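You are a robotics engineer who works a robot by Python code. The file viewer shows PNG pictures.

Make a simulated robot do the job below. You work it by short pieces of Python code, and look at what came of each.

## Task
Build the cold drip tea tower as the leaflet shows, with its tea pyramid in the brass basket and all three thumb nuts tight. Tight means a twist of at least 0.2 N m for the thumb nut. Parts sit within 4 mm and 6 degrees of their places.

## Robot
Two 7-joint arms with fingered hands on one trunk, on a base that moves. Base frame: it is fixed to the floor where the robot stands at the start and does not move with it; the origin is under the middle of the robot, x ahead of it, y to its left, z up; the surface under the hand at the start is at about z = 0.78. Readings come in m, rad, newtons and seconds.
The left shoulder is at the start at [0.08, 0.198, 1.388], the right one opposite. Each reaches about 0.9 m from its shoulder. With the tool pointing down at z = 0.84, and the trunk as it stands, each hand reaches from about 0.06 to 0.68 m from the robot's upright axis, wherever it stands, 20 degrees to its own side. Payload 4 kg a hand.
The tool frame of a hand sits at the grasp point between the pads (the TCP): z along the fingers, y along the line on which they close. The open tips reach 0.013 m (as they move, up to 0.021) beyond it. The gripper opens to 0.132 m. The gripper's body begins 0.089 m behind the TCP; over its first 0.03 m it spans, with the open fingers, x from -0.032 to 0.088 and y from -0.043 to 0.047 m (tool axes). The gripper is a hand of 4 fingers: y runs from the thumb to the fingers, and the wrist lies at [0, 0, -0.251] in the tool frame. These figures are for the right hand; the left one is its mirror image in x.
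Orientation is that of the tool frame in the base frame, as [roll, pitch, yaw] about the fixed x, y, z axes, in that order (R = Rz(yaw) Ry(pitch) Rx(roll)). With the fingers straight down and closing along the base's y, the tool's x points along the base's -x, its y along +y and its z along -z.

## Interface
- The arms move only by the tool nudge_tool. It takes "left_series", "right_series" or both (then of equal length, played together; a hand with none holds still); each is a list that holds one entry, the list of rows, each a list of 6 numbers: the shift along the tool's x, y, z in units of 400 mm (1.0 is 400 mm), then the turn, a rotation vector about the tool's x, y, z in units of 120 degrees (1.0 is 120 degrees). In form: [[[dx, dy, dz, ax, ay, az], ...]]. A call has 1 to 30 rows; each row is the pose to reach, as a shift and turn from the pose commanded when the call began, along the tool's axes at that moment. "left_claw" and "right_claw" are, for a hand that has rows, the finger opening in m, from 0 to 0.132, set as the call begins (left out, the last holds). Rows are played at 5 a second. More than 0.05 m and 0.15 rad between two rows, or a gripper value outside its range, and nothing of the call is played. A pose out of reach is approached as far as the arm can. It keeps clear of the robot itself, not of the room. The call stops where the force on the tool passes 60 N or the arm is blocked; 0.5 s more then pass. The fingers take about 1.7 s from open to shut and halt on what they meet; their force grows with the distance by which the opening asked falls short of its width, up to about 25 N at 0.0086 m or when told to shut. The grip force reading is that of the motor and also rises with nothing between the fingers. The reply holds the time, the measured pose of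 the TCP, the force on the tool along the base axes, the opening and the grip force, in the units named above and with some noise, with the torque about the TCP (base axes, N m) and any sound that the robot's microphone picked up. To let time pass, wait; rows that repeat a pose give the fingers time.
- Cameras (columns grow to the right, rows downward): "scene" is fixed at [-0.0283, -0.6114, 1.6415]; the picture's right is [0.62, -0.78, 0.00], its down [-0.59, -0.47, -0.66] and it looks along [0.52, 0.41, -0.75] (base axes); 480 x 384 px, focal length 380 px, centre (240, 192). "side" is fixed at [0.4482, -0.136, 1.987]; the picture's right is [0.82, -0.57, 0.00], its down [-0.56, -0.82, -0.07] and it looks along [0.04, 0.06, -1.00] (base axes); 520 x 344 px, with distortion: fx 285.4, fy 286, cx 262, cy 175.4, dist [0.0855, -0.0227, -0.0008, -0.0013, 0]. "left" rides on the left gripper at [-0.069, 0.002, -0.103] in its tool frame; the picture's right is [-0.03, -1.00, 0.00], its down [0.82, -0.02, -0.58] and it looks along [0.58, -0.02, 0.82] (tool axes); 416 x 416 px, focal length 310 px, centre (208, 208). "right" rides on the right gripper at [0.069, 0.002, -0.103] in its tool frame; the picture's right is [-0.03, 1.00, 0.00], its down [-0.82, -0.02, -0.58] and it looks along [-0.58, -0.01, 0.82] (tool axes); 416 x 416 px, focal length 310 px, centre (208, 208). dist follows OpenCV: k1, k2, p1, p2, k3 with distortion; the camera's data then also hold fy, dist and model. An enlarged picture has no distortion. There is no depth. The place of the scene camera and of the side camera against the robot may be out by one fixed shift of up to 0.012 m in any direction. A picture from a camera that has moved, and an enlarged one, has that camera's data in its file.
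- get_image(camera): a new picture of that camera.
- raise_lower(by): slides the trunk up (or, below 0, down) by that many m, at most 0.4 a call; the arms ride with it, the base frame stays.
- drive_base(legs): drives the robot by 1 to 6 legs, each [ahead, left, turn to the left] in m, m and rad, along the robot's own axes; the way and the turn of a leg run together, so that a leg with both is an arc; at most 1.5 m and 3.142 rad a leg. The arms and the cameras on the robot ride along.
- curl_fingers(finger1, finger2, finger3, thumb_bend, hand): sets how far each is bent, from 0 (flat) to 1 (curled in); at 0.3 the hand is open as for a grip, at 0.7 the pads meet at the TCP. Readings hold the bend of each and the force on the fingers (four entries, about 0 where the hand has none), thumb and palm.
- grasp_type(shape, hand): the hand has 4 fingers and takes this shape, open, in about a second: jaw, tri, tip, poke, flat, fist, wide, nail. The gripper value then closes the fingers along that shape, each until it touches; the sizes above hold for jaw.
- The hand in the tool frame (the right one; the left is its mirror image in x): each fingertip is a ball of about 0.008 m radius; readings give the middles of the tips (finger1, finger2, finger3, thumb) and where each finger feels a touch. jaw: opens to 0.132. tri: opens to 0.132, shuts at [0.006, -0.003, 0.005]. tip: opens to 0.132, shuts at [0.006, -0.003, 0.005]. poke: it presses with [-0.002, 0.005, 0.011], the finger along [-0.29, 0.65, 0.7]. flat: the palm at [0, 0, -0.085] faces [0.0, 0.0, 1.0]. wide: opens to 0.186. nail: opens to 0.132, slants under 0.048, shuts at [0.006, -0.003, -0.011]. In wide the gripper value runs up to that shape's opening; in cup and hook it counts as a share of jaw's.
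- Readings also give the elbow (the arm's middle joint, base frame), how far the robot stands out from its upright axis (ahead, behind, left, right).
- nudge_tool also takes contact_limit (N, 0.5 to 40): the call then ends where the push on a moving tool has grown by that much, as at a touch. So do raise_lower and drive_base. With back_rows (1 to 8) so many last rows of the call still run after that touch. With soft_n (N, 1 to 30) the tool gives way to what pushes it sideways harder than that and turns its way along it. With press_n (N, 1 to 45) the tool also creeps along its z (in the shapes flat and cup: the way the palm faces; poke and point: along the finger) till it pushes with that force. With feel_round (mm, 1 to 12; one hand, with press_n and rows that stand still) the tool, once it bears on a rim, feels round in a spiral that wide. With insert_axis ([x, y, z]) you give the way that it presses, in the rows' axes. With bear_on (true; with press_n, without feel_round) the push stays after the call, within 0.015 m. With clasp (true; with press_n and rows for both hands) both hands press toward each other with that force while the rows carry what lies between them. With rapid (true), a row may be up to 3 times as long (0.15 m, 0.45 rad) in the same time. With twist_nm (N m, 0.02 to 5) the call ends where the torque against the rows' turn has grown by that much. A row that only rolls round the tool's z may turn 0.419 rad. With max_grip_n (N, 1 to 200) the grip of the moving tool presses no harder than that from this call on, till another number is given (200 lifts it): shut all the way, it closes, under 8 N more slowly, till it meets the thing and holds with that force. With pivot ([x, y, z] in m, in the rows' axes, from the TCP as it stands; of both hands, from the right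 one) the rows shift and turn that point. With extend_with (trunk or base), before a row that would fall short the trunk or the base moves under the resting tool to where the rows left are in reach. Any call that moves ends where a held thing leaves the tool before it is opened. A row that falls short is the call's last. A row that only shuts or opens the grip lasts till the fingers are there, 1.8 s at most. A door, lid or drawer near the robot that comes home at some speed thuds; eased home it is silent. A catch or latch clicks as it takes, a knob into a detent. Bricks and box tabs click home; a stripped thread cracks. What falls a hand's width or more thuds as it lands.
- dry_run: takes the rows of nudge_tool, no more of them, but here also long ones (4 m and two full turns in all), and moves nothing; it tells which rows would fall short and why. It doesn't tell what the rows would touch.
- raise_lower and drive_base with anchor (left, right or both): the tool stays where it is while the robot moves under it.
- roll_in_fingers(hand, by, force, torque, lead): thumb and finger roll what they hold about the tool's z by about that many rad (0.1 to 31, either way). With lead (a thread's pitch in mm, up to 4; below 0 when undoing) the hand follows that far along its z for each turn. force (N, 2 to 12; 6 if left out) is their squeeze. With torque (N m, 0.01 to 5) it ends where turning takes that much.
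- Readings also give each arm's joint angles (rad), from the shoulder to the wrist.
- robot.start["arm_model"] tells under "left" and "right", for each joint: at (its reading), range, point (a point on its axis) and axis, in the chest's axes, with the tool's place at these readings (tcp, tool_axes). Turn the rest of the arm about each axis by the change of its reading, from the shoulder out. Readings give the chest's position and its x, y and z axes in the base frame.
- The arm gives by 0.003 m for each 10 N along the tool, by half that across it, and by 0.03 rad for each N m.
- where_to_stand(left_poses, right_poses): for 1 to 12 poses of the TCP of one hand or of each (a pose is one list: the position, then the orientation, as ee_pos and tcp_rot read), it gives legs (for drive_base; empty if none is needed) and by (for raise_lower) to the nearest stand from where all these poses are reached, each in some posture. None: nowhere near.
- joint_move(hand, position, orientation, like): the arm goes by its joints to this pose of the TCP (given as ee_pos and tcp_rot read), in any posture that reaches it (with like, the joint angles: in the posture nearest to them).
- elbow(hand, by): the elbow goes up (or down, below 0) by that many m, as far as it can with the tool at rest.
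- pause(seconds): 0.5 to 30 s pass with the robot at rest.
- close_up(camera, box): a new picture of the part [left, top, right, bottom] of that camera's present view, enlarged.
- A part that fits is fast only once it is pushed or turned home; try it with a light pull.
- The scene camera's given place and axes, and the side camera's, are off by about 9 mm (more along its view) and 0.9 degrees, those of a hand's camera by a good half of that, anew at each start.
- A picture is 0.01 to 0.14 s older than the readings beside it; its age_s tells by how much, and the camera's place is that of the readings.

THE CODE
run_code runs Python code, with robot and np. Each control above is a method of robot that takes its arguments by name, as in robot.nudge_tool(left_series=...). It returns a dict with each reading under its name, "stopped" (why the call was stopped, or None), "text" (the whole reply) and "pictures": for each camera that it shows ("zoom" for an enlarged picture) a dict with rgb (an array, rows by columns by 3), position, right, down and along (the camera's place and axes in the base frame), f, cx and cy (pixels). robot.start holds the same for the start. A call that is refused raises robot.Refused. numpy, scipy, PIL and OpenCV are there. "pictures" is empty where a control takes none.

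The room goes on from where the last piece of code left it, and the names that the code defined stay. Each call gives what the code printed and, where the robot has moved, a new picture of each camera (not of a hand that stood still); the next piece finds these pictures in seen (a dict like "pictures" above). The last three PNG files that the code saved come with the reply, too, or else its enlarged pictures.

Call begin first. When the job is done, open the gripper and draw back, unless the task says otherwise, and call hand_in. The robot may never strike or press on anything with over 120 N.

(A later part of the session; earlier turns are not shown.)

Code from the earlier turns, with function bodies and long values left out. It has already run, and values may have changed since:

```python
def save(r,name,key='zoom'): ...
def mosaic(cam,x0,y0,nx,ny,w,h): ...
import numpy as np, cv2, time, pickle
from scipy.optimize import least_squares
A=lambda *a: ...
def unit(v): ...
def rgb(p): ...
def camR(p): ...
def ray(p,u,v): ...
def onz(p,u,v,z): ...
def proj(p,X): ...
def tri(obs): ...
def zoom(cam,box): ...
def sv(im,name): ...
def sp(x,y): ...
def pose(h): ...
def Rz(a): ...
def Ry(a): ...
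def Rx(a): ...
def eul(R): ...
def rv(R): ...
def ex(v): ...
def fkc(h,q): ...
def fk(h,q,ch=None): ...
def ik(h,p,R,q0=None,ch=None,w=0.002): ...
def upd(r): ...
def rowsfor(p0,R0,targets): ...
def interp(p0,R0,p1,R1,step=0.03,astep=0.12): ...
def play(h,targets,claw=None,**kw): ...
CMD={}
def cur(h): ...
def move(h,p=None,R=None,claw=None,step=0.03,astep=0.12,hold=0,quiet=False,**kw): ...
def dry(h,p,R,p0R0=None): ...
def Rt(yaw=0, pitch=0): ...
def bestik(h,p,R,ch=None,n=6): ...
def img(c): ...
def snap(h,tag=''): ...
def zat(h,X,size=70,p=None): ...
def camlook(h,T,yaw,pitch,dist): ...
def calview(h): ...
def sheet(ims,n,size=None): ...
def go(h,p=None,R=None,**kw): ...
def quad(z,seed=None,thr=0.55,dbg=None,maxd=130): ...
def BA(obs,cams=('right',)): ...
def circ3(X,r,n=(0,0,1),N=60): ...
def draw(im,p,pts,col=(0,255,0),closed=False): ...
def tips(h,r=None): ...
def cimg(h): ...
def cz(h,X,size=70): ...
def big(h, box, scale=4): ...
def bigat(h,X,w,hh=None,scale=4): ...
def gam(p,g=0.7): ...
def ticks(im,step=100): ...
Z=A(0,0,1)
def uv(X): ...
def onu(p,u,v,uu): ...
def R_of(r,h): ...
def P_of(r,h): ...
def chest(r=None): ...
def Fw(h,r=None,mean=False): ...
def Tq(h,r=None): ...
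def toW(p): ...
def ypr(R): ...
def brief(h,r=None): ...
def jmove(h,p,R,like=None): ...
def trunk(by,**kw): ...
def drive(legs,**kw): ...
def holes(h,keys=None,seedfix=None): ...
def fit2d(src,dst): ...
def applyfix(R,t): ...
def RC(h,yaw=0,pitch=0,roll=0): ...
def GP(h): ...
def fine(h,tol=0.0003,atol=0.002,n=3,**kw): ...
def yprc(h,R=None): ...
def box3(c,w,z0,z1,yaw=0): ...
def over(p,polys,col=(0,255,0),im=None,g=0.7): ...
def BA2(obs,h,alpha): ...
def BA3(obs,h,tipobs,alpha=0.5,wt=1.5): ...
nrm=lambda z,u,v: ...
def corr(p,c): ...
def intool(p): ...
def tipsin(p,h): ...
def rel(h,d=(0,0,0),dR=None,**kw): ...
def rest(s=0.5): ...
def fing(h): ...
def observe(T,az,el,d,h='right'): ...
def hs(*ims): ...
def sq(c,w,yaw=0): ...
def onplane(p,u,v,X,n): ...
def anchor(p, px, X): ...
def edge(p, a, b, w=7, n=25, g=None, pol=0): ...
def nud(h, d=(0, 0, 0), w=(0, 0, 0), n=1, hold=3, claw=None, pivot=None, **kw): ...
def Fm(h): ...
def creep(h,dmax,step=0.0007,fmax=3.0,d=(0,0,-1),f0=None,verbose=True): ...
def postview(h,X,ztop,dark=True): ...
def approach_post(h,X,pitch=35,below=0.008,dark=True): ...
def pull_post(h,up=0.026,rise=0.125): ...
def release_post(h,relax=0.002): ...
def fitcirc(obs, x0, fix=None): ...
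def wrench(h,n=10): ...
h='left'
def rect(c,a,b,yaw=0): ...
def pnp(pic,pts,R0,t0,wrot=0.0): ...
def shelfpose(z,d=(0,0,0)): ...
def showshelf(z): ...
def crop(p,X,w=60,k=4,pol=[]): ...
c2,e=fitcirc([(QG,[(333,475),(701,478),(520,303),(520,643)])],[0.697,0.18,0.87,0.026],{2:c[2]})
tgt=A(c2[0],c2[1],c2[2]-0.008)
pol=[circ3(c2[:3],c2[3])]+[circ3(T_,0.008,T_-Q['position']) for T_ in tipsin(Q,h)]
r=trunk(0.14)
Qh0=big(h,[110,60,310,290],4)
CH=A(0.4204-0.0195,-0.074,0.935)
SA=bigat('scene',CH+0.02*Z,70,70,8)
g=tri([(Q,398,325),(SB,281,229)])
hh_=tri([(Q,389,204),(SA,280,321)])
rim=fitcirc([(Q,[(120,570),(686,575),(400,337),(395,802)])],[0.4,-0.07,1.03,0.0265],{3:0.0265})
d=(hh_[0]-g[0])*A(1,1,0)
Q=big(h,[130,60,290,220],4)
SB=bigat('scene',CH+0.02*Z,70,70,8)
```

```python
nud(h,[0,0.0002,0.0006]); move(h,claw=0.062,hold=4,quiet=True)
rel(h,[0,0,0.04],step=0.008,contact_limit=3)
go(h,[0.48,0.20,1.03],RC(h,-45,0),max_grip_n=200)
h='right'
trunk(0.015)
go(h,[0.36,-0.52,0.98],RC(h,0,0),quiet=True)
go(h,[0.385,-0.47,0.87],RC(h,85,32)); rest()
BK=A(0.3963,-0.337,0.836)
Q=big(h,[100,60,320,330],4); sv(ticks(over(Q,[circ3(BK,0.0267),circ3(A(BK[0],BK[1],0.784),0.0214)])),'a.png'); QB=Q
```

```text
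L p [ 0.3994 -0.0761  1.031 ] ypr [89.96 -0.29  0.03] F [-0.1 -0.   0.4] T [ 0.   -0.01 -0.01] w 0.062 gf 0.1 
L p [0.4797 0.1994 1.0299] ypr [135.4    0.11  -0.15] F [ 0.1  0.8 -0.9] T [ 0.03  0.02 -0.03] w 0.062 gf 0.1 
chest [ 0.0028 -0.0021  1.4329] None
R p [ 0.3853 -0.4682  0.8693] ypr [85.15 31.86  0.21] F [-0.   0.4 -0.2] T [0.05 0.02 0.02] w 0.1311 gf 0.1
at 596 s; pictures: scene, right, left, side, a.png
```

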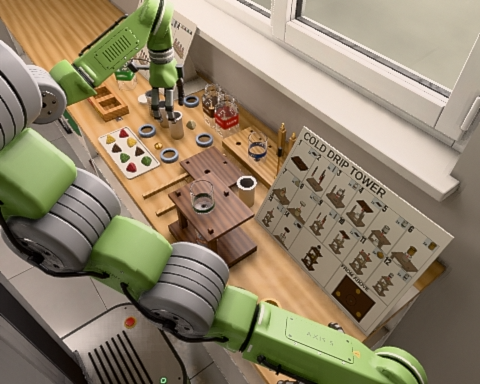

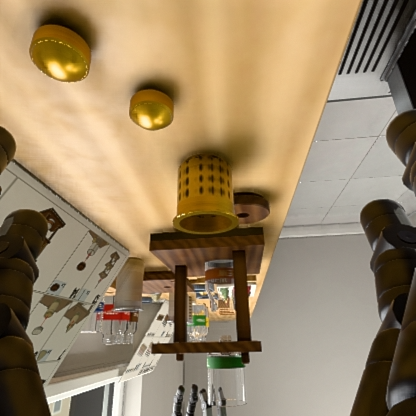

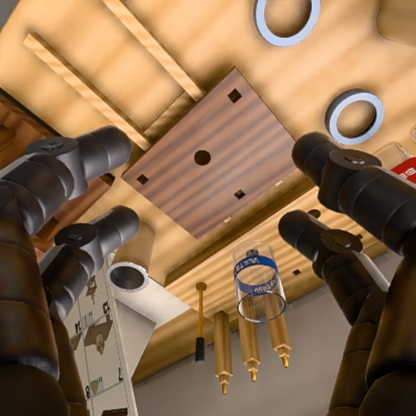

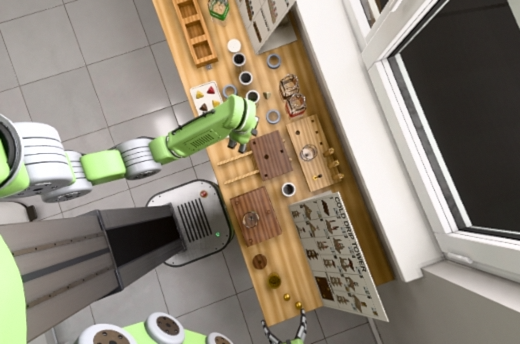

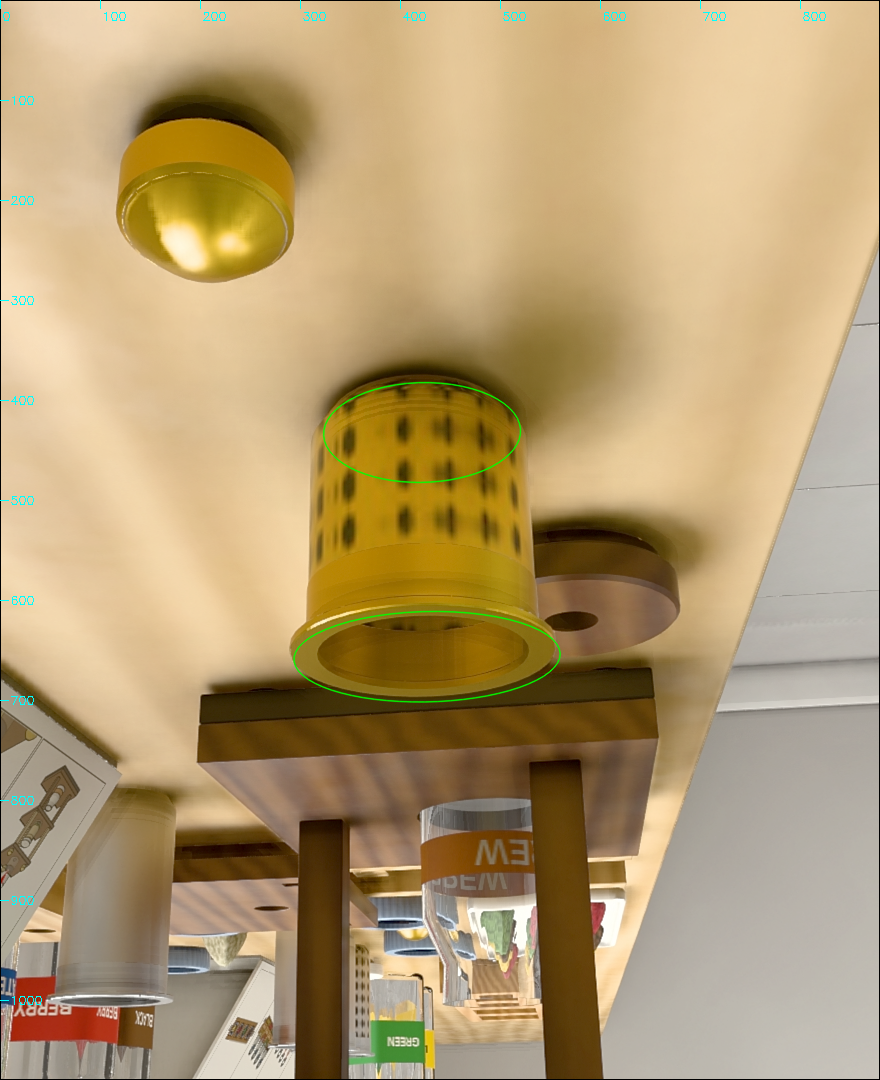

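```python
N1c=A(0.4191,-0.4218,0)
for px in [(207,117),(203,162),(205,172)]:
    o,d=ray(QB,*px); dh=unit(d*A(1,1,0)); print('nut band',onplane(QB,*px,N1c-0.0135*dh,dh))
o,d=ray(QB,212,283); print('dome',onplane(QB,212,283,N1c,unit(d*A(1,1,0))))
print('flange',fitcirc([(QB,[(290,648),(559,645),(425,697)])],[0.396,-0.337,0.836,0.0267],{3:0.0267}))
go(h,[0.39,-0.42,0.92],RC(h,60,10),quiet=True)
go(h,BK+0.05*Z,RC(h,30,0),claw=0.058); 
go(h,BK+0.02*Z,RC(h,30,0),step=0.01); rest(1)
Q=big(h,[60,40,360,290],3)
pol=[circ3(BK,0.0267)]+[circ3(T_,0.008,T_-Q['position']) for T_ in tipsin(Q,h)]
sv(ticks(over(Q,pol,g=0.7)),'a.png'); print(Q['pt'])
print(dry(h,[0.40,-0.074,1.07],RC(h,30,0)))
```

```text
nut band [ 0.4164 -0.4351  0.7849]
nut band [ 0.4165 -0.4352  0.7933]
nut band [ 0.4162 -0.435   0.7951]
dome [ 0.4185 -0.4216  0.8041]
flange (array([ 0.3964, -0.3408,  0.8361,  0.0267]), np.float64(0.0))
R p [ 0.3959 -0.3363  0.8864] ypr [29.75 -0.   -0.44] F [ 0.8  0.4 -0.6] T [-0.02 -0.   -0.02] w 0.0602 gf 1.0 
R p [ 0.3944 -0.3357  0.8566] ypr [29.86 -0.06  0.03] F [ 0.3 -0.2 -0.5] T [0.   0.   0.01] w 0.0578 gf 0.2 
[ 0.3946 -0.3354  0.8571]
every row is in reach
right fingertips at the last pose, as now bent (base frame): [[0.342, -0.139, 1.065], [0.377, -0.128, 1.065], [0.397, -0.199, 1.065], [0.362, -0.209, 1.065]]
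at 602 s; pictures: scene, right, side, a.png
```

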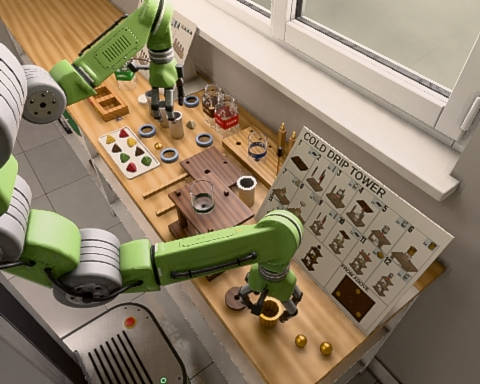

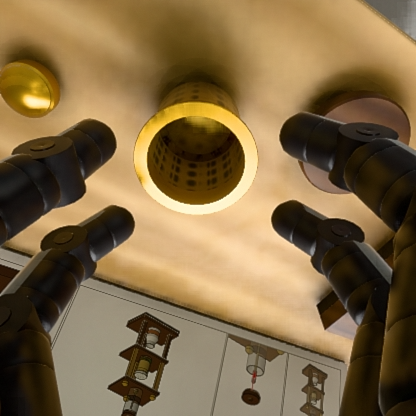

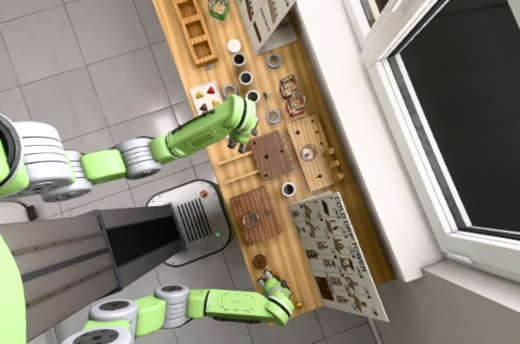

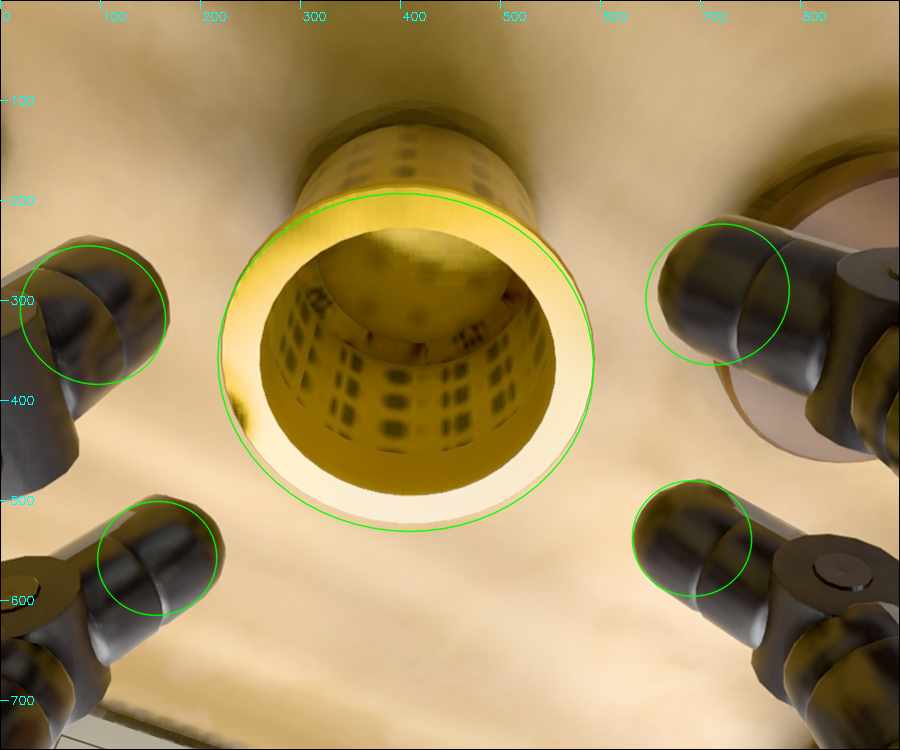

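```python
FO={'right':A(0.0005,0.0008,0),'left':A(0,0,0)}
d=A(BK[0]-0.0003,BK[1],0.838)-(Q['pt']+Q['Rt']@FO[h]); print(d)
nud(h,d*A(1,1,0)); r=rel(h,d*Z,step=0.005,contact_limit=3)
r=move(h,claw=0.03,hold=6,max_grip_n=7); fing(h)
r=rel(h,[0,0,0.015],step=0.004); print(wrench(h,3)); fing(h)
Q=big(h,[60,40,360,290],3); Qt=intool(Q)
sv(ticks(over(Qt,[circ3(A(0,0,0.002)+FO[h],0.0267),circ3(A(0,0,0.052)+FO[h],0.0225)],g=0.7)),'a.png')
```

```text
[ 0.0022 -0.002  -0.0191]
R p [ 0.3973 -0.3378  0.8362] ypr [29.86 -0.06  0.03] F [ 0.4  0.3 -0.2] T [ 0.01  0.02 -0.02] w 0.0578 gf 0.1 
R p [ 0.3972 -0.3379  0.8362] ypr [29.86 -0.06 -0.09] F [ 0.  -0.1 -0.1] T [ 0.    0.   -0.01] w 0.0361 gf 5.2 
  ff [1.8, 2.2, 2.3, 0.1, 1.6, 0.1] tips [[0.018, 0.0219, 0.0036], [-0.0181, 0.0237, 0.0044], [-0.0176, -0.0228, 0.0035], [0.0193, -0.0232, 0.0039]] {'right_touch': [[0.0157, 0.018, 0.0031], [-0.0157, 0.0185, 0.0018], [-0.0145, -0.0176, 0.0042], [0.0153, -0.0197, -0.001]]}
R p [ 0.3972 -0.3389  0.852 ] ypr [29.86  0.06 -0.09] F [ 0.5  1.  -0.5] T [-0.02 -0.03 -0.02] w 0.0361 gf 4.4 
(array([-0.1753, -0.0275, -0.4   ]), array([-0.0016, -0.0073, -0.0067]))
  ff [1.6, 2.3, 2.1, 0.0, 1.6, 0.0] tips [[0.018, 0.0219, 0.0036], [-0.0181, 0.0237, 0.0044], [-0.0176, -0.0228, 0.0035], [0.0193, -0.0232, 0.0039]] {'right_touch': [[0.0147, 0.017, 0.0033], [-0.0164, 0.0187, 0.002], [-0.0149, -0.0178, 0.0039], [0.0139, -0.0198, -0.0013]]}
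at 608 s; pictures: scene, right, side, a.png
```

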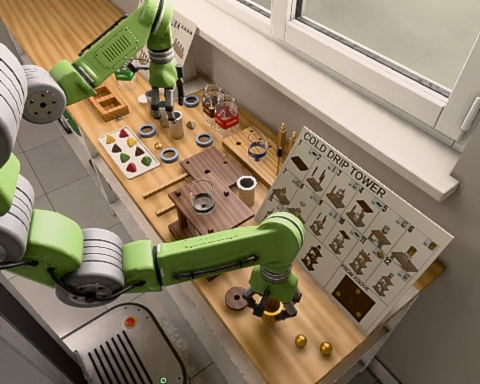

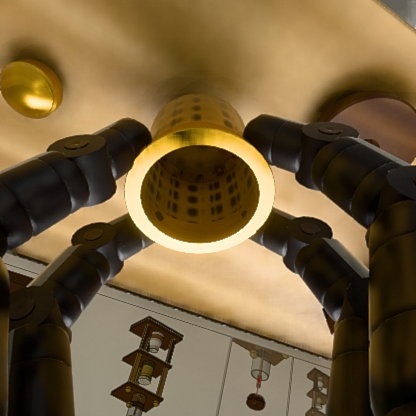

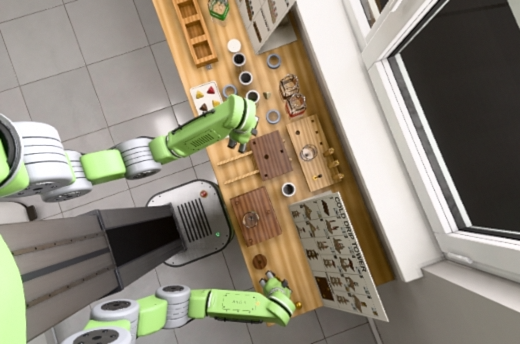

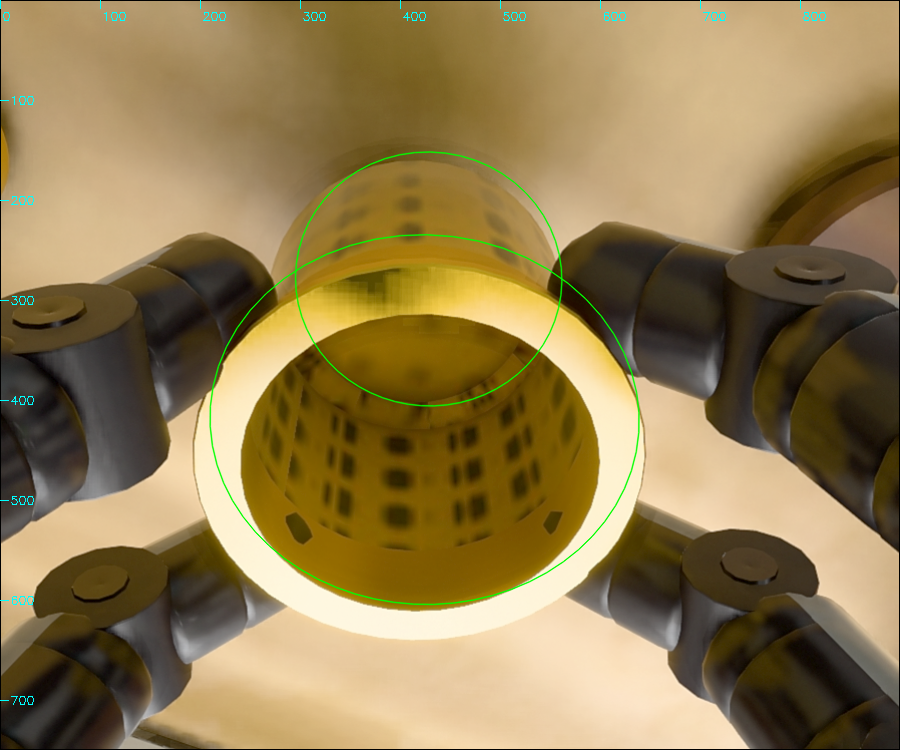

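```python
ci,e=fitcirc([(Qt,[(241,458),(599,455),(420,314),(420,610),(290,357),(550,357),(290,565),(552,560)])],[0,0,-0.003,0.0212],{3:0.0212}); print(ci,e)
co,e=fitcirc([(Qt,[(194,452),(645,452),(420,640)])],[0,0,-0.003,0.0267],{2:ci[2]}); print(co,e)
cb_,e=fitcirc([(Qt,[(415,160),(330,190),(500,188)])],[0,0,0.045,0.0225],{2:ci[2]+0.049}); print(cb_,e)
GLS=A(0.4003,-0.0738,1.002)
Rb=RC(h,30,0)
go(h,A(0.40,-0.33,1.03),Rb,step=0.02); go(h,A(0.41,-0.22,1.062),Rb,step=0.02); 
SA=bigat('scene',GLS,70,70,8)
go(h,A(GLS[0],GLS[1],1.064)-Rb@A(ci[0],ci[1],0),Rb,step=0.015); rest()
Q=big(h,[90,30,330,290],4)
sv(hs(ticks(over(Q,[circ3(GLS,0.0265)],g=0.7)),ticks(over(SA,[circ3(GLS,0.0265)]))),'a.png'); print(Q['pt']); fing(h)
```

```text
[ 0.0002  0.0002 -0.0051  0.0212] 0.3
[ 0.0003  0.0003 -0.0051  0.0267] 0.0
[ 0.0025 -0.0008  0.0439  0.0214] 0.0
R p [ 0.3975 -0.3286  1.0295] ypr [29.86 -0.06 -0.09] F [ 0.3  0.3 -0.2] T [-0.01 -0.01 -0.02] w 0.035 gf 4.6 
R p [ 0.4101 -0.2196  1.0615] ypr [29.86 -0.06 -0.09] F [0.9 0.1 0.2] T [ 0.03 -0.01 -0.01] w 0.035 gf 5.0 
R p [ 0.4    -0.0731  1.0633] ypr [29.86 -0.23 -0.15] F [ 0.7  0.7 -0.2] T [ 0.   -0.01 -0.01] w 0.035 gf 4.8 
[ 0.4001 -0.0726  1.0638]
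  ff [1.8, 2.0, 2.0, 0.0, 1.4, 0.0] tips [[0.018, 0.0219, 0.0036], [-0.0185, 0.0229, 0.0051], [-0.018, -0.0233, 0.0045], [0.0176, -0.0239, 0.0035]] {'right_touch': [[0.0155, 0.0173, 0.0034], [-0.0167, 0.0189, 0.0017], [-0.0156, -0.0183, 0.0056], [0.015, -0.02, -0.0001]]}
at 616 s; pictures: scene, right, side, a.png
```

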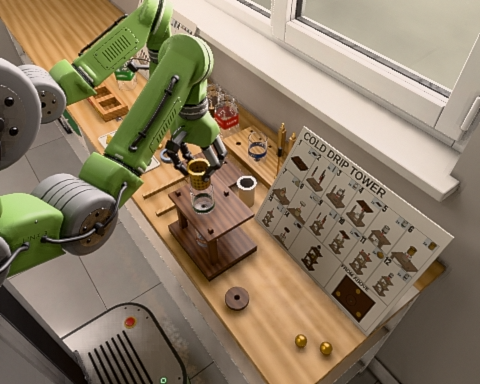

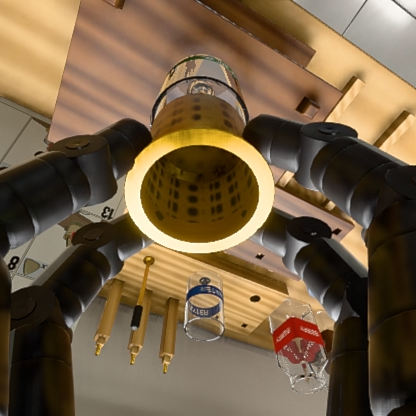

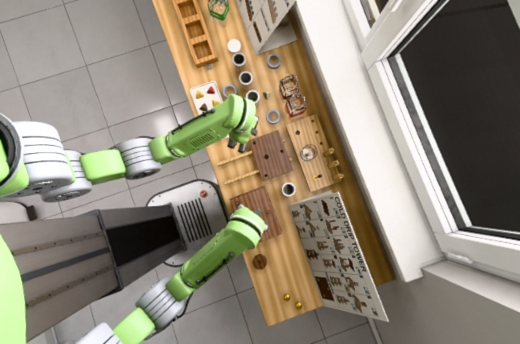

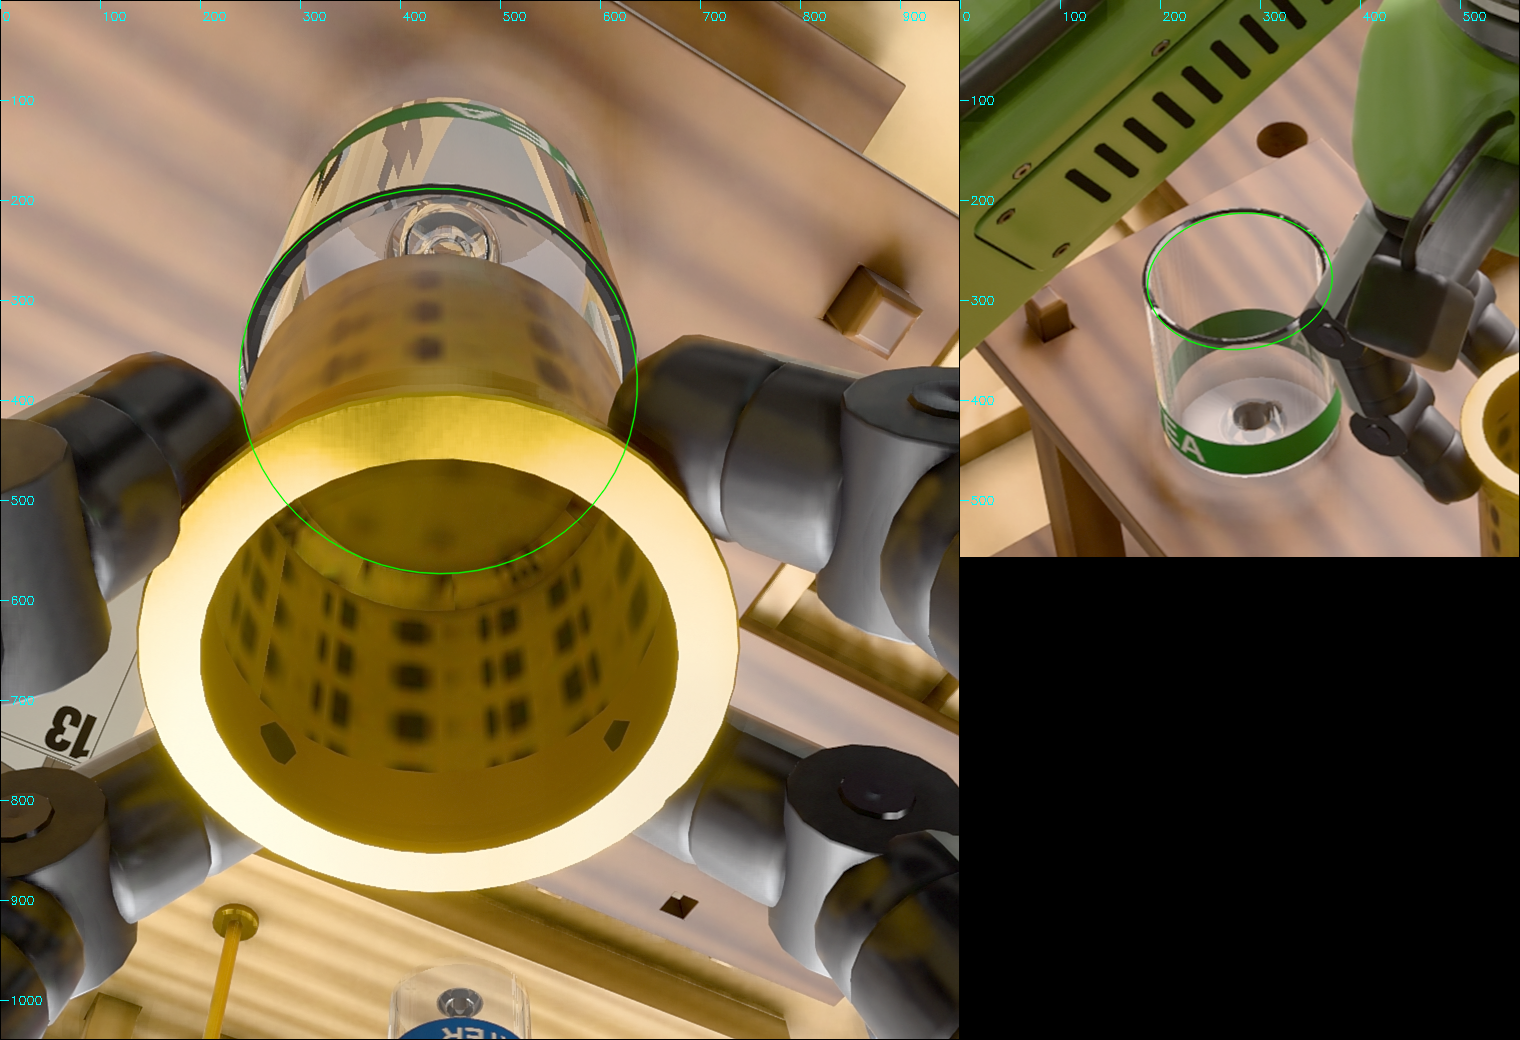

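```python
nud(h,Rb@A(-0.0003,0.0007,0)+A(0,0,-0.012),n=4); rest()
Q=big(h,[130,50,290,200],5); SB=bigat('scene',GLS+0.015*Z,60,60,10)
sv(hs(ticks(gam(Q)),ticks(over(SB,[circ3(GLS,0.0265)]))),'a.png')
```

```text
at 618 s; pictures: scene, right, side, a.png
```

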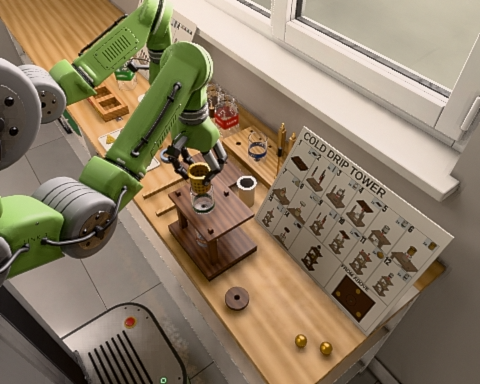

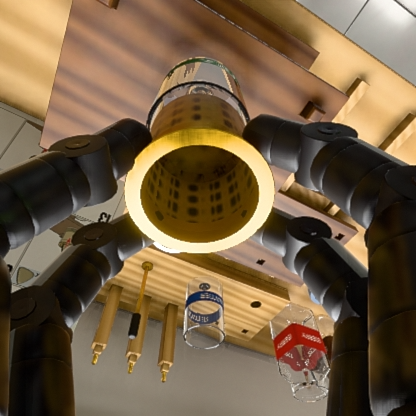

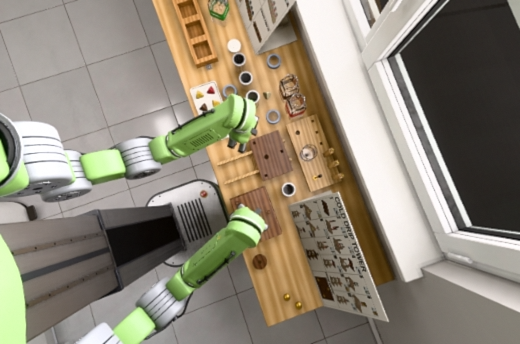

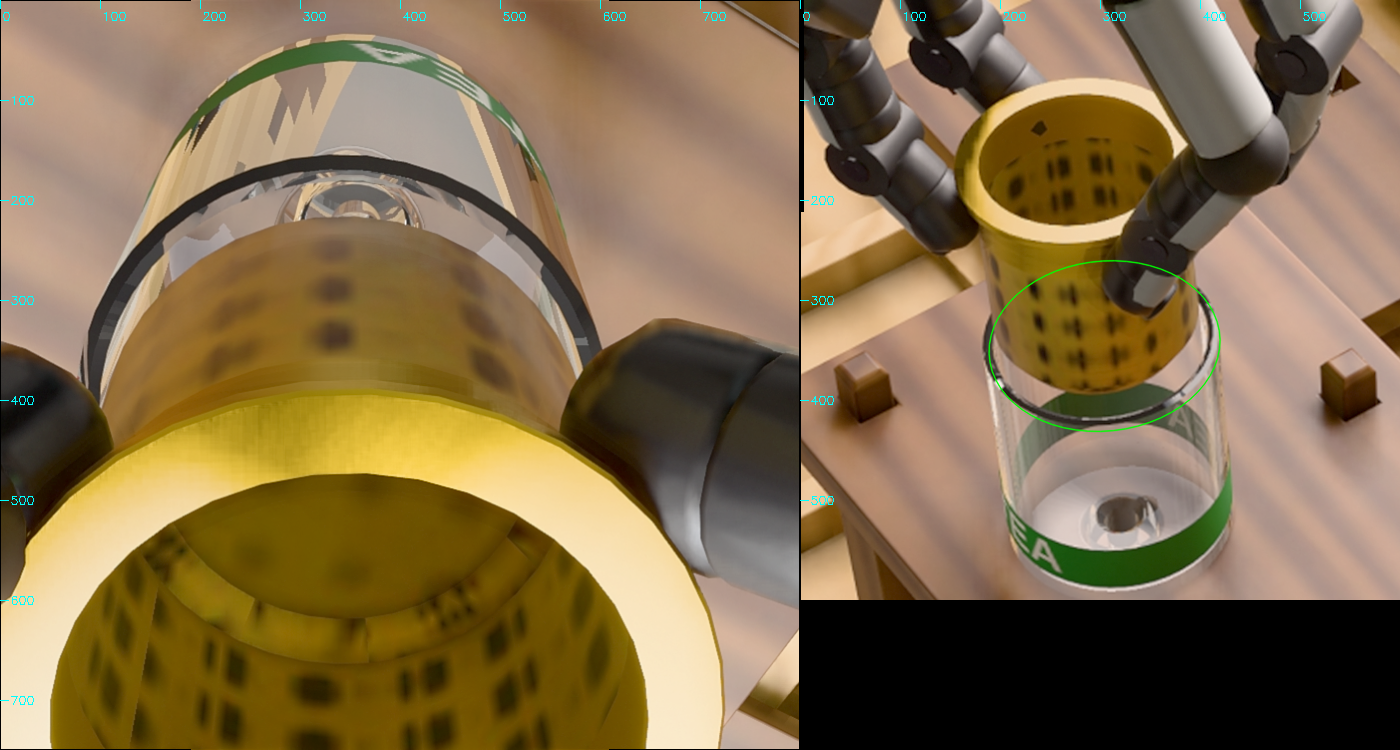

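```python
nud(h,[0.0005,0.0002,0])
f0=A(0,0,-0.35)
s,F=creep(h,0.014,0.001,1.2,f0=f0); brief(h)
if s>0.0135:
    s,F=creep(h,0.034,0.002,1.2,f0=f0); brief(h)
print(wrench(h,4)); fing(h)
Q=big(h,[110,50,310,280],3); SB=bigat('scene',GLS+0.005*Z,60,60,10)
sv(hs(ticks(gam(Q)),ticks(gam(SB))),'a.png')
```

```text
creep [(1.0, [0.2, -0.2, 0.2]), (2.0, [-0.3, -0.5, -0.2]), (3.0, [-0.3, 0.3, 0.1]), (4.0, [0.3, -0.2, -0.2]), (5.0, [-0.1, -0.3, 0.2]), (6.0, [-0.2, 0.0, -0.1]), (7.0, [-0.2, -0.1, 1.4])] 
R p [ 0.3997 -0.0726  1.0458] ypr [29.92 -0.06  0.03] F [0.1 1.2 0.3] T [0.02 0.04 0.04] w 0.0351 gf 4.8 
(array([ 0.0819, -0.2707,  1.52  ]), array([0.0255, 0.0013, 0.    ]))
  ff [1.6, 2.0, 2.4, 0.1, 1.6, 0.0] tips [[0.018, 0.0219, 0.0036], [-0.0181, 0.0232, 0.004], [-0.0178, -0.0226, 0.0044], [0.0176, -0.0239, 0.0035]] {'right_touch': [[0.0151, 0.0172, 0.0042], [-0.015, 0.018, 0.0029], [-0.0152, -0.0179, 0.004], [0.0149, -0.0198, -0.0009]]}
at 627 s; pictures: scene, right, side, a.png
```

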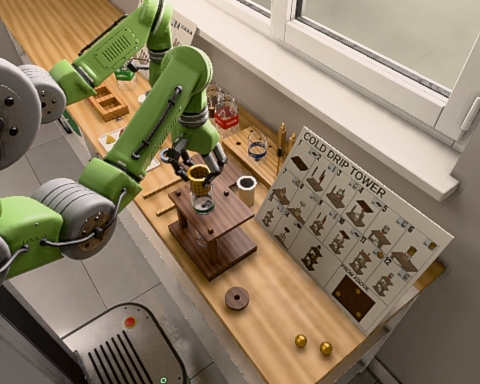

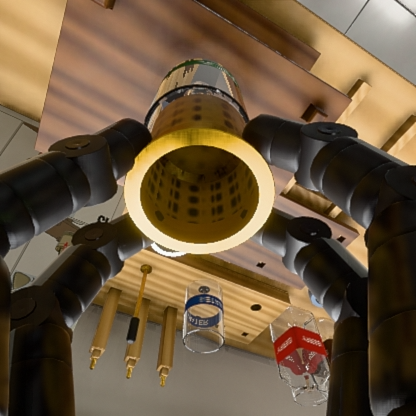

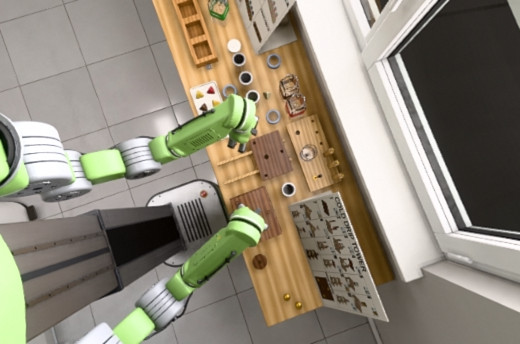

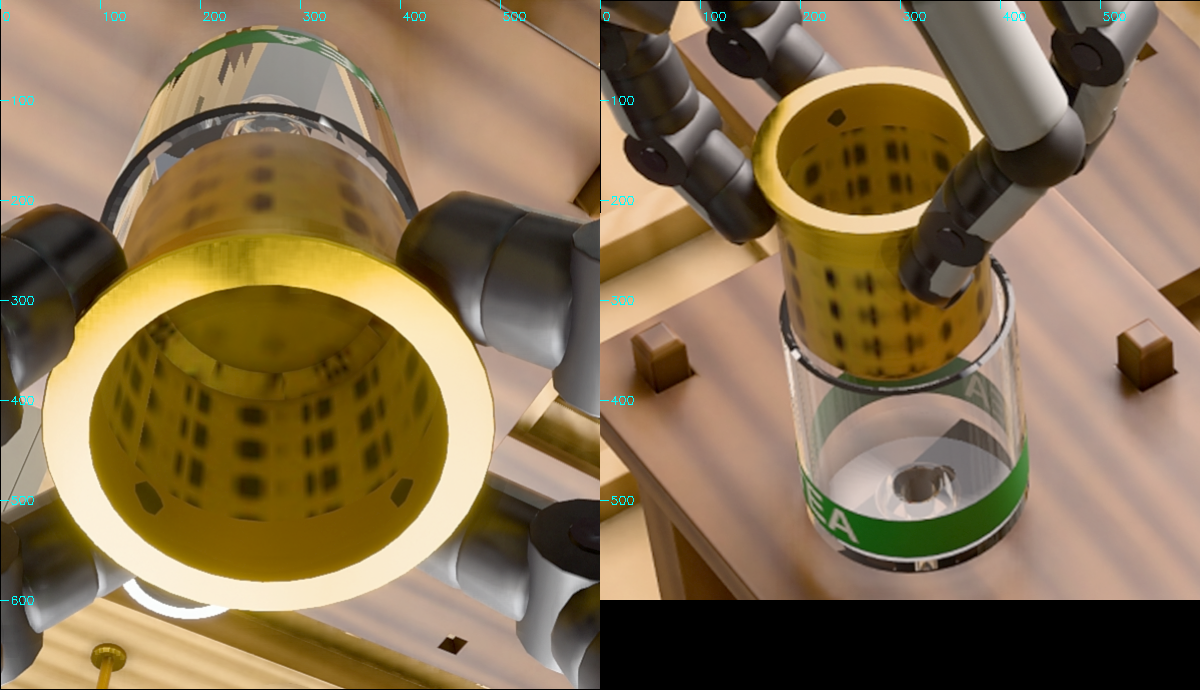

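```python
nud(h,[0,0,0.0015]); nud(h,[0.0006,-0.0015,0])
s,F=creep(h,0.008,0.001,1.2,f0=f0); brief(h)
if s>0.0075:
    s,F=creep(h,0.034,0.0015,1.2,f0=f0); brief(h)
print(wrench(h,6)); fing(h)
Q=big(h,[110,50,310,280],3); SB=bigat('scene',GLS+0.005*Z,60,60,10)
sv(hs(ticks(gam(Q)),ticks(gam(SB))),'a.png')
```

```text
creep [(1.0, [-0.0, -0.3, -0.4]), (2.0, [-0.2, -0.0, 0.0]), (3.0, [0.1, 0.2, 0.9]), (4.0, [0.2, 0.5, 1.2]), (5.0, [0.4, 0.5, 1.9])] 
R p [ 0.4003 -0.0731  1.0418] ypr [29.92 -0.17 -0.09] F [-0.6  0.6  1. ] T [-0.05 -0.   -0.01] w 0.0356 gf 4.7 
(array([0.1791, 0.2486, 1.5867]), array([-0.0299, -0.0042, -0.0033]))
  ff [1.9, 1.8, 2.5, 0.0, 1.3, 0.0] tips [[0.018, 0.0219, 0.0036], [-0.0181, 0.0232, 0.004], [-0.0192, -0.0225, 0.0042], [0.0193, -0.0236, 0.0038]] {'right_touch': [[0.0147, 0.0169, 0.0045], [-0.0155, 0.0189, 0.0016], [-0.0146, -0.0181, 0.0042], [0.0155, -0.0174, 0.0033]]}
at 637 s; pictures: scene, right, side, a.png
```

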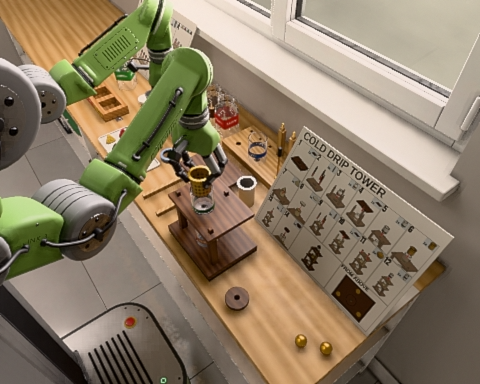

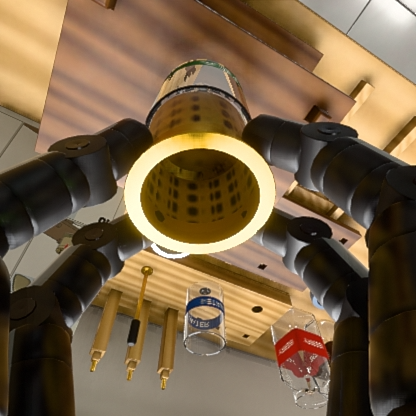

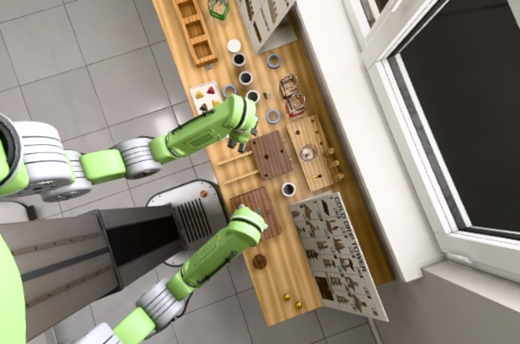

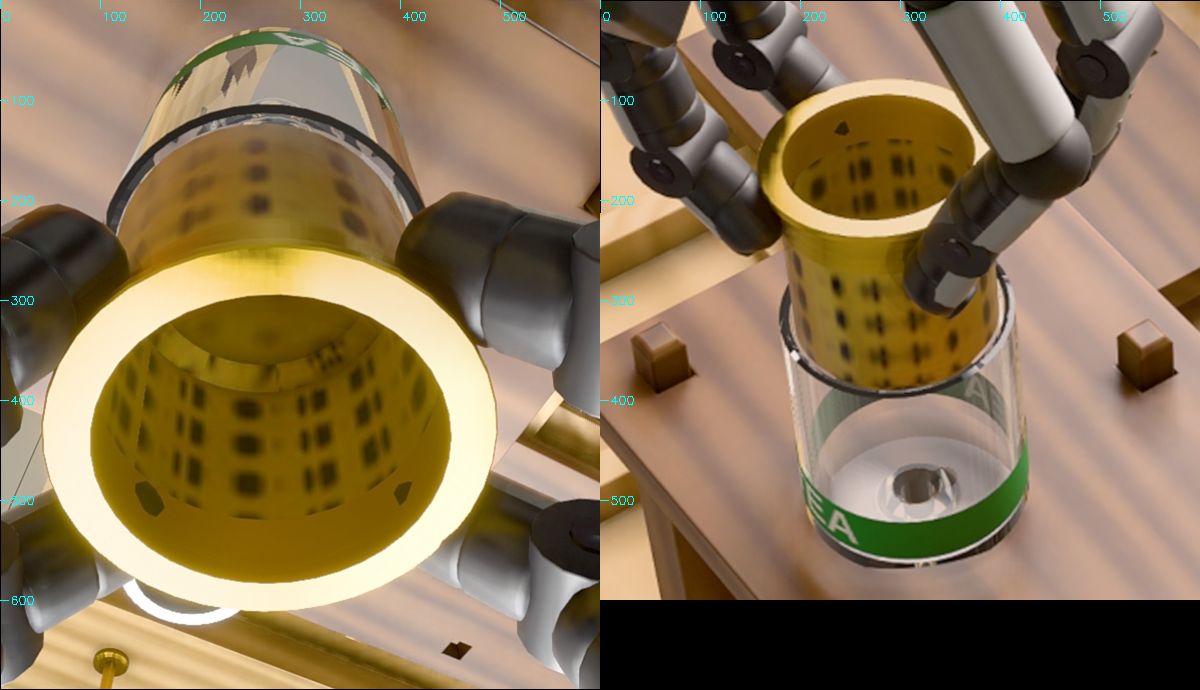

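```python
lib=r'''
def fitring(pic,rings,c0,n0):
    # rings: [(radius, offset along normal, [px..])]
    n0=unit(n0); a=unit(np.cross(n0,[0.3,0.9,0.1])); b=np.cross(n0,a)
    def f(x):
        c=A(c0)+x[:3]; n=unit(n0+x[3]*a+x[4]*b); o=[]
        for r,off,pxs in rings:
            for px in pxs: o.append((np.linalg.norm(onplane(pic,*px,c+off*n,n)-c-off*n)-r)*1000)
        return A(o)
    s=least_squares(f,np.zeros(5),x_scale=[.001]*3+[.02]*2); x=s.x
    return A(c0)+x[:3],unit(n0+x[3]*a+x[4]*b),abs(f(x)).max()
def ringpts(pic,c,n,r,w=6,N=36,skip=None):
    # edge points near a projected circle
    im=cv2.GaussianBlur((rgb(pic).astype(np.float32)/255)**0.6,(0,0),0.8); C=proj(pic,circ3(c,r,n,N+1))[:-1]; cc=proj(pic,A(c)); out=[]; s=np.arange(-w,w+.01,.25)
    for i,q in enumerate(C):
        t=unit(C[(i+1)%N]-C[i-1]); nn=A(-t[1],t[0]); XY=q+s[:,None]*nn-0.5
        if (XY<0).any() or (XY[:,0]>im.shape[1]-1).any() or (XY[:,1]>im.shape[0]-1).any(): continue
        if skip is not None and skip(q): continue
        pr=cv2.remap(im,XY[None,:,0].astype(np.float32),XY[None,:,1].astype(np.float32),cv2.INTER_LINEAR)[0]
        G=np.linalg.norm(pr[8:]-pr[:-8],axis=1); j=G.argmax()
        if G[j]>0.06 and 0<j<len(G)-1: out.append(tuple(q+s[j+4]*nn))
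    return out
'''
open('lib16.py','w').write(lib); exec(lib)
def basketpose(Q):
    Qt=intool(Q); c,n=A(0.0002,0.0002,-0.0051),A(0,0,1.)
    for w in (14,5):
        pi_=ringpts(Qt,c,n,0.0212,w); c,n,e=fitring(Qt,[(0.0212,0,pi_)],c,n)
    return c,n,e,len(pi_)
print(basketpose(Q))
nud(h,[0,0,0.002]); rest(); Q=big(h,[110,50,310,280],4); c,n,e,k=basketpose(Q); print(c,n,e,k,'world axis',Q['Rt']@n)
```

```text
(array([-0.0002,  0.0005, -0.0064]), array([ 0.0592, -0.0407,  0.9974]), np.float64(0.05111504902576697), 36)
[ 0.      0.0004 -0.0063] [ 0.0513 -0.0281  0.9983] 0.06194450699534282 36 world axis [-0.0321 -0.0529 -0.9981]
at 638 s; pictures: scene, side, 1653_zoom.png, 1654_zoom.png, 1655_zoom.png
```

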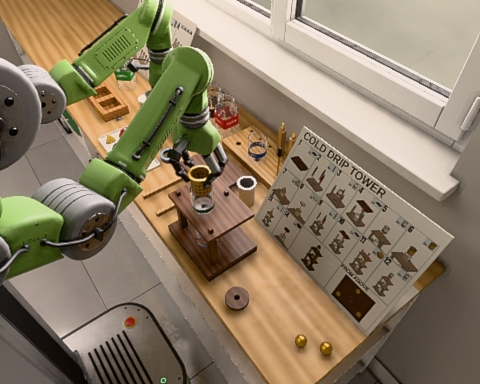

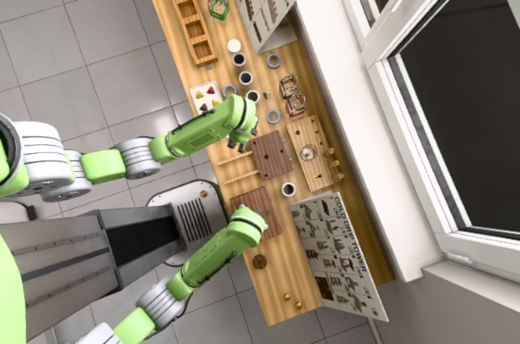

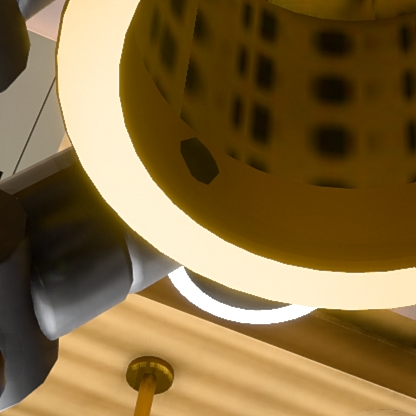

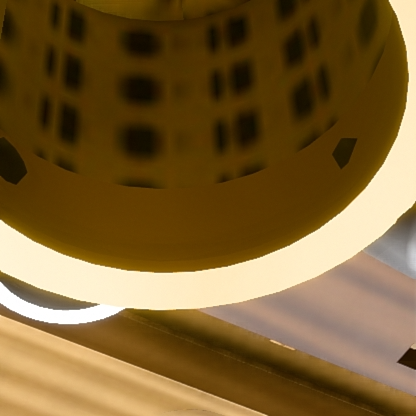

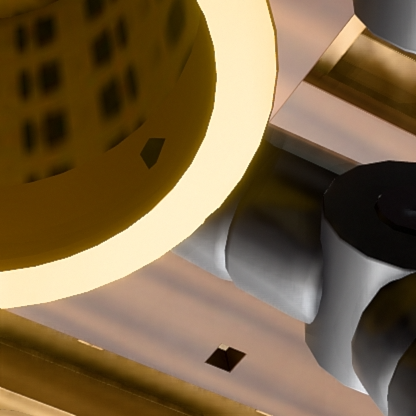

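```python
nud(h,[0,0,0.003])
nw=Q['Rt']@n; pv=cur(h)[0]+Q['Rt']@(c+0.05*n)
nud(h,[0,0.0005,0],w=np.cross(nw,-Z),n=3,pivot=pv); rest()
Q=big(h,[110,50,310,280],4); c,n,e,k=basketpose(Q); nw=Q['Rt']@n; bot=Q['pt']+Q['Rt']@(c+0.052*n); print(c,nw,bot)
g0=A(GLS); 
for w in (14,5):
    cc=proj(Q,g0); pts_=ringpts(Q,g0,Z,0.0265,w,72,skip=lambda q:q[1]>cc[1]-75)
    cg,e=fitcirc([(Q,pts_)],[*g0,0.0265],{2:1.0025,3:0.0265}); g0=cg[:3]; print(cg,e,len(pts_))
SB=bigat('scene',GLS+0.005*Z,60,60,10)
im=over(Q,[circ3(g0,0.0265),circ3(bot-0.002*nw,0.0235,nw)])
for q in pts_: cv2.circle(im,(int(q[0]),int(q[1])),2,(255,0,0),-1)
sv(hs(ticks(im[:500]),ticks(gam(SB))),'a.png')
```

```text
[ 0.0001  0.0003 -0.0063] [-0.0013  0.0043 -1.    ] [ 0.3991 -0.0748  1.0009]
[ 0.3997 -0.0747  1.0025  0.0265] 1.33 27
[ 0.3998 -0.0748  1.0025  0.0265] 0.43 16
at 641 s; pictures: scene, right, side, a.png
```

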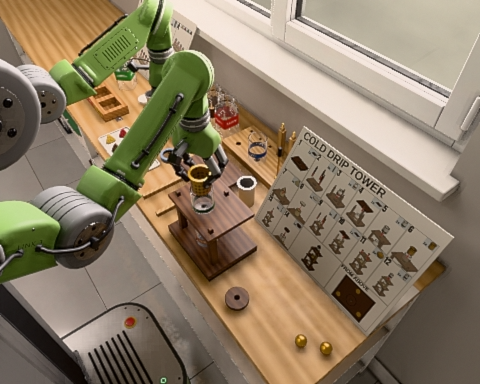

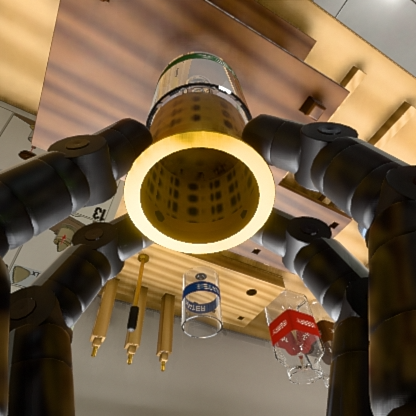

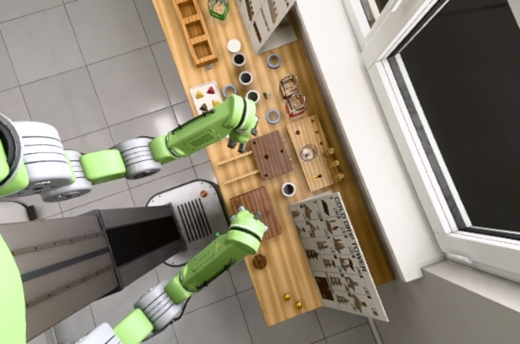

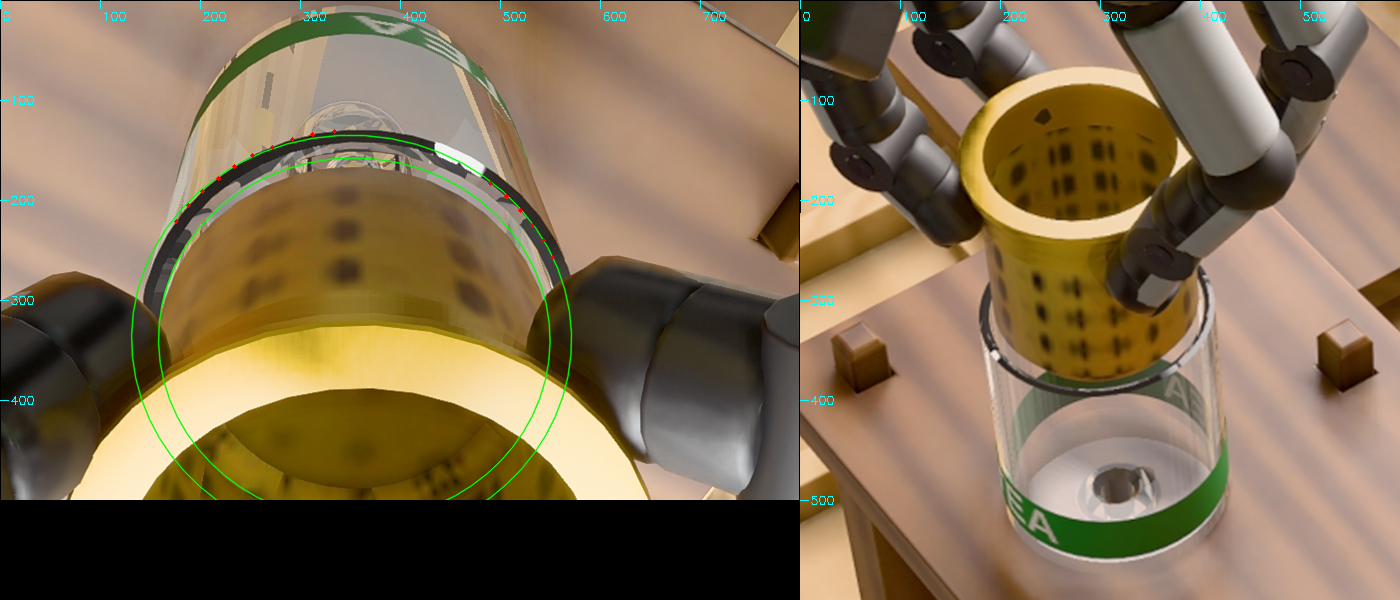

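```python
nud(h,[0.0004,0.0001,0])
s,F=creep(h,0.010,0.001,1.0,f0=f0); brief(h)
if s>0.0095:
    s,F=creep(h,0.034,0.0015,1.0,f0=f0); brief(h)
print(wrench(h,6)); fing(h)
Q=big(h,[110,50,310,280],3); SB=bigat('scene',GLS+0.005*Z,60,60,10)
sv(hs(ticks(gam(Q)),ticks(gam(SB))),'a.png')
```

```text
creep [(1.0, [0.0, -0.1, 0.1]), (2.0, [-0.1, 0.1, 0.1]), (3.0, [-0.1, 0.2, -0.1]), (4.0, [-0.1, 0.1, 0.1]), (5.0, [-0.0, 0.5, 0.4]), (6.0, [0.3, 0.1, 0.2]), (7.0, [0.0, 0.1, 0.2]), (8.0, [0.2, 0.1, 0.2]), (9.0, [0.1, 0.2, 0.1]), (10.0, [0.5, -0.1, 0.2])] 
R p [ 0.3984 -0.0755  1.0362] ypr [29.8   2.92  1.81] F [-0.9  0.5  0.2] T [ 0.03  0.01 -0.03] w 0.0355 gf 5.0 
creep [(1.5, [0.2, 0.2, 0.3]), (3.0, [0.1, -0.2, -0.1]), (4.5, [-0.1, -0.2, 0.3]), (6.0, [0.1, -0.1, -0.1]), (7.5, [-0.3, -0.1, -0.0]), (9.0, [-0.2, -0.2, 0.0]), (10.5, [0.0, 0.4, 0.3]), (12.0, [0.5, -0.0, -0.1]), (13.5, [0.0, -0.4, -0.0]), (15.0, [0.6, -0.1, 0.0]), (16.5, [0.4, -0.0, -0.1]), (18.0, [0.0, 0.1, -0.0]), (19.5, [0.1, -0.2, -0.1]), (21.0, [-0.2, 0.2, 0.2]), (22.5, [-0.1, -0.0, 1.4])] 
R p [ 0.3978 -0.0741  1.0144] ypr [29.75  2.98  1.64] F [-0.1 -0.   0.5] T [-0.01 -0.02  0.02] w 0.0358 gf 4.9 
(array([-0.017 ,  0.1883,  1.0767]), array([-0.0197, -0.0308, -0.015 ]))
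  ff [2.1, 1.4, 3.3, 0.1, 1.4, 0.0] tips [[0.0177, 0.0229, 0.0037], [-0.018, 0.0233, 0.004], [-0.0181, -0.0234, 0.0045], [0.0186, -0.0233, 0.0041]] {'right_touch': [[0.0147, 0.0181, 0.005], [-0.0154, 0.0172, 0.0029], [-0.0153, -0.0191, 0.0056], [0.0146, -0.0193, 0.0019]]}
at 676 s; pictures: scene, right, side, a.png
```

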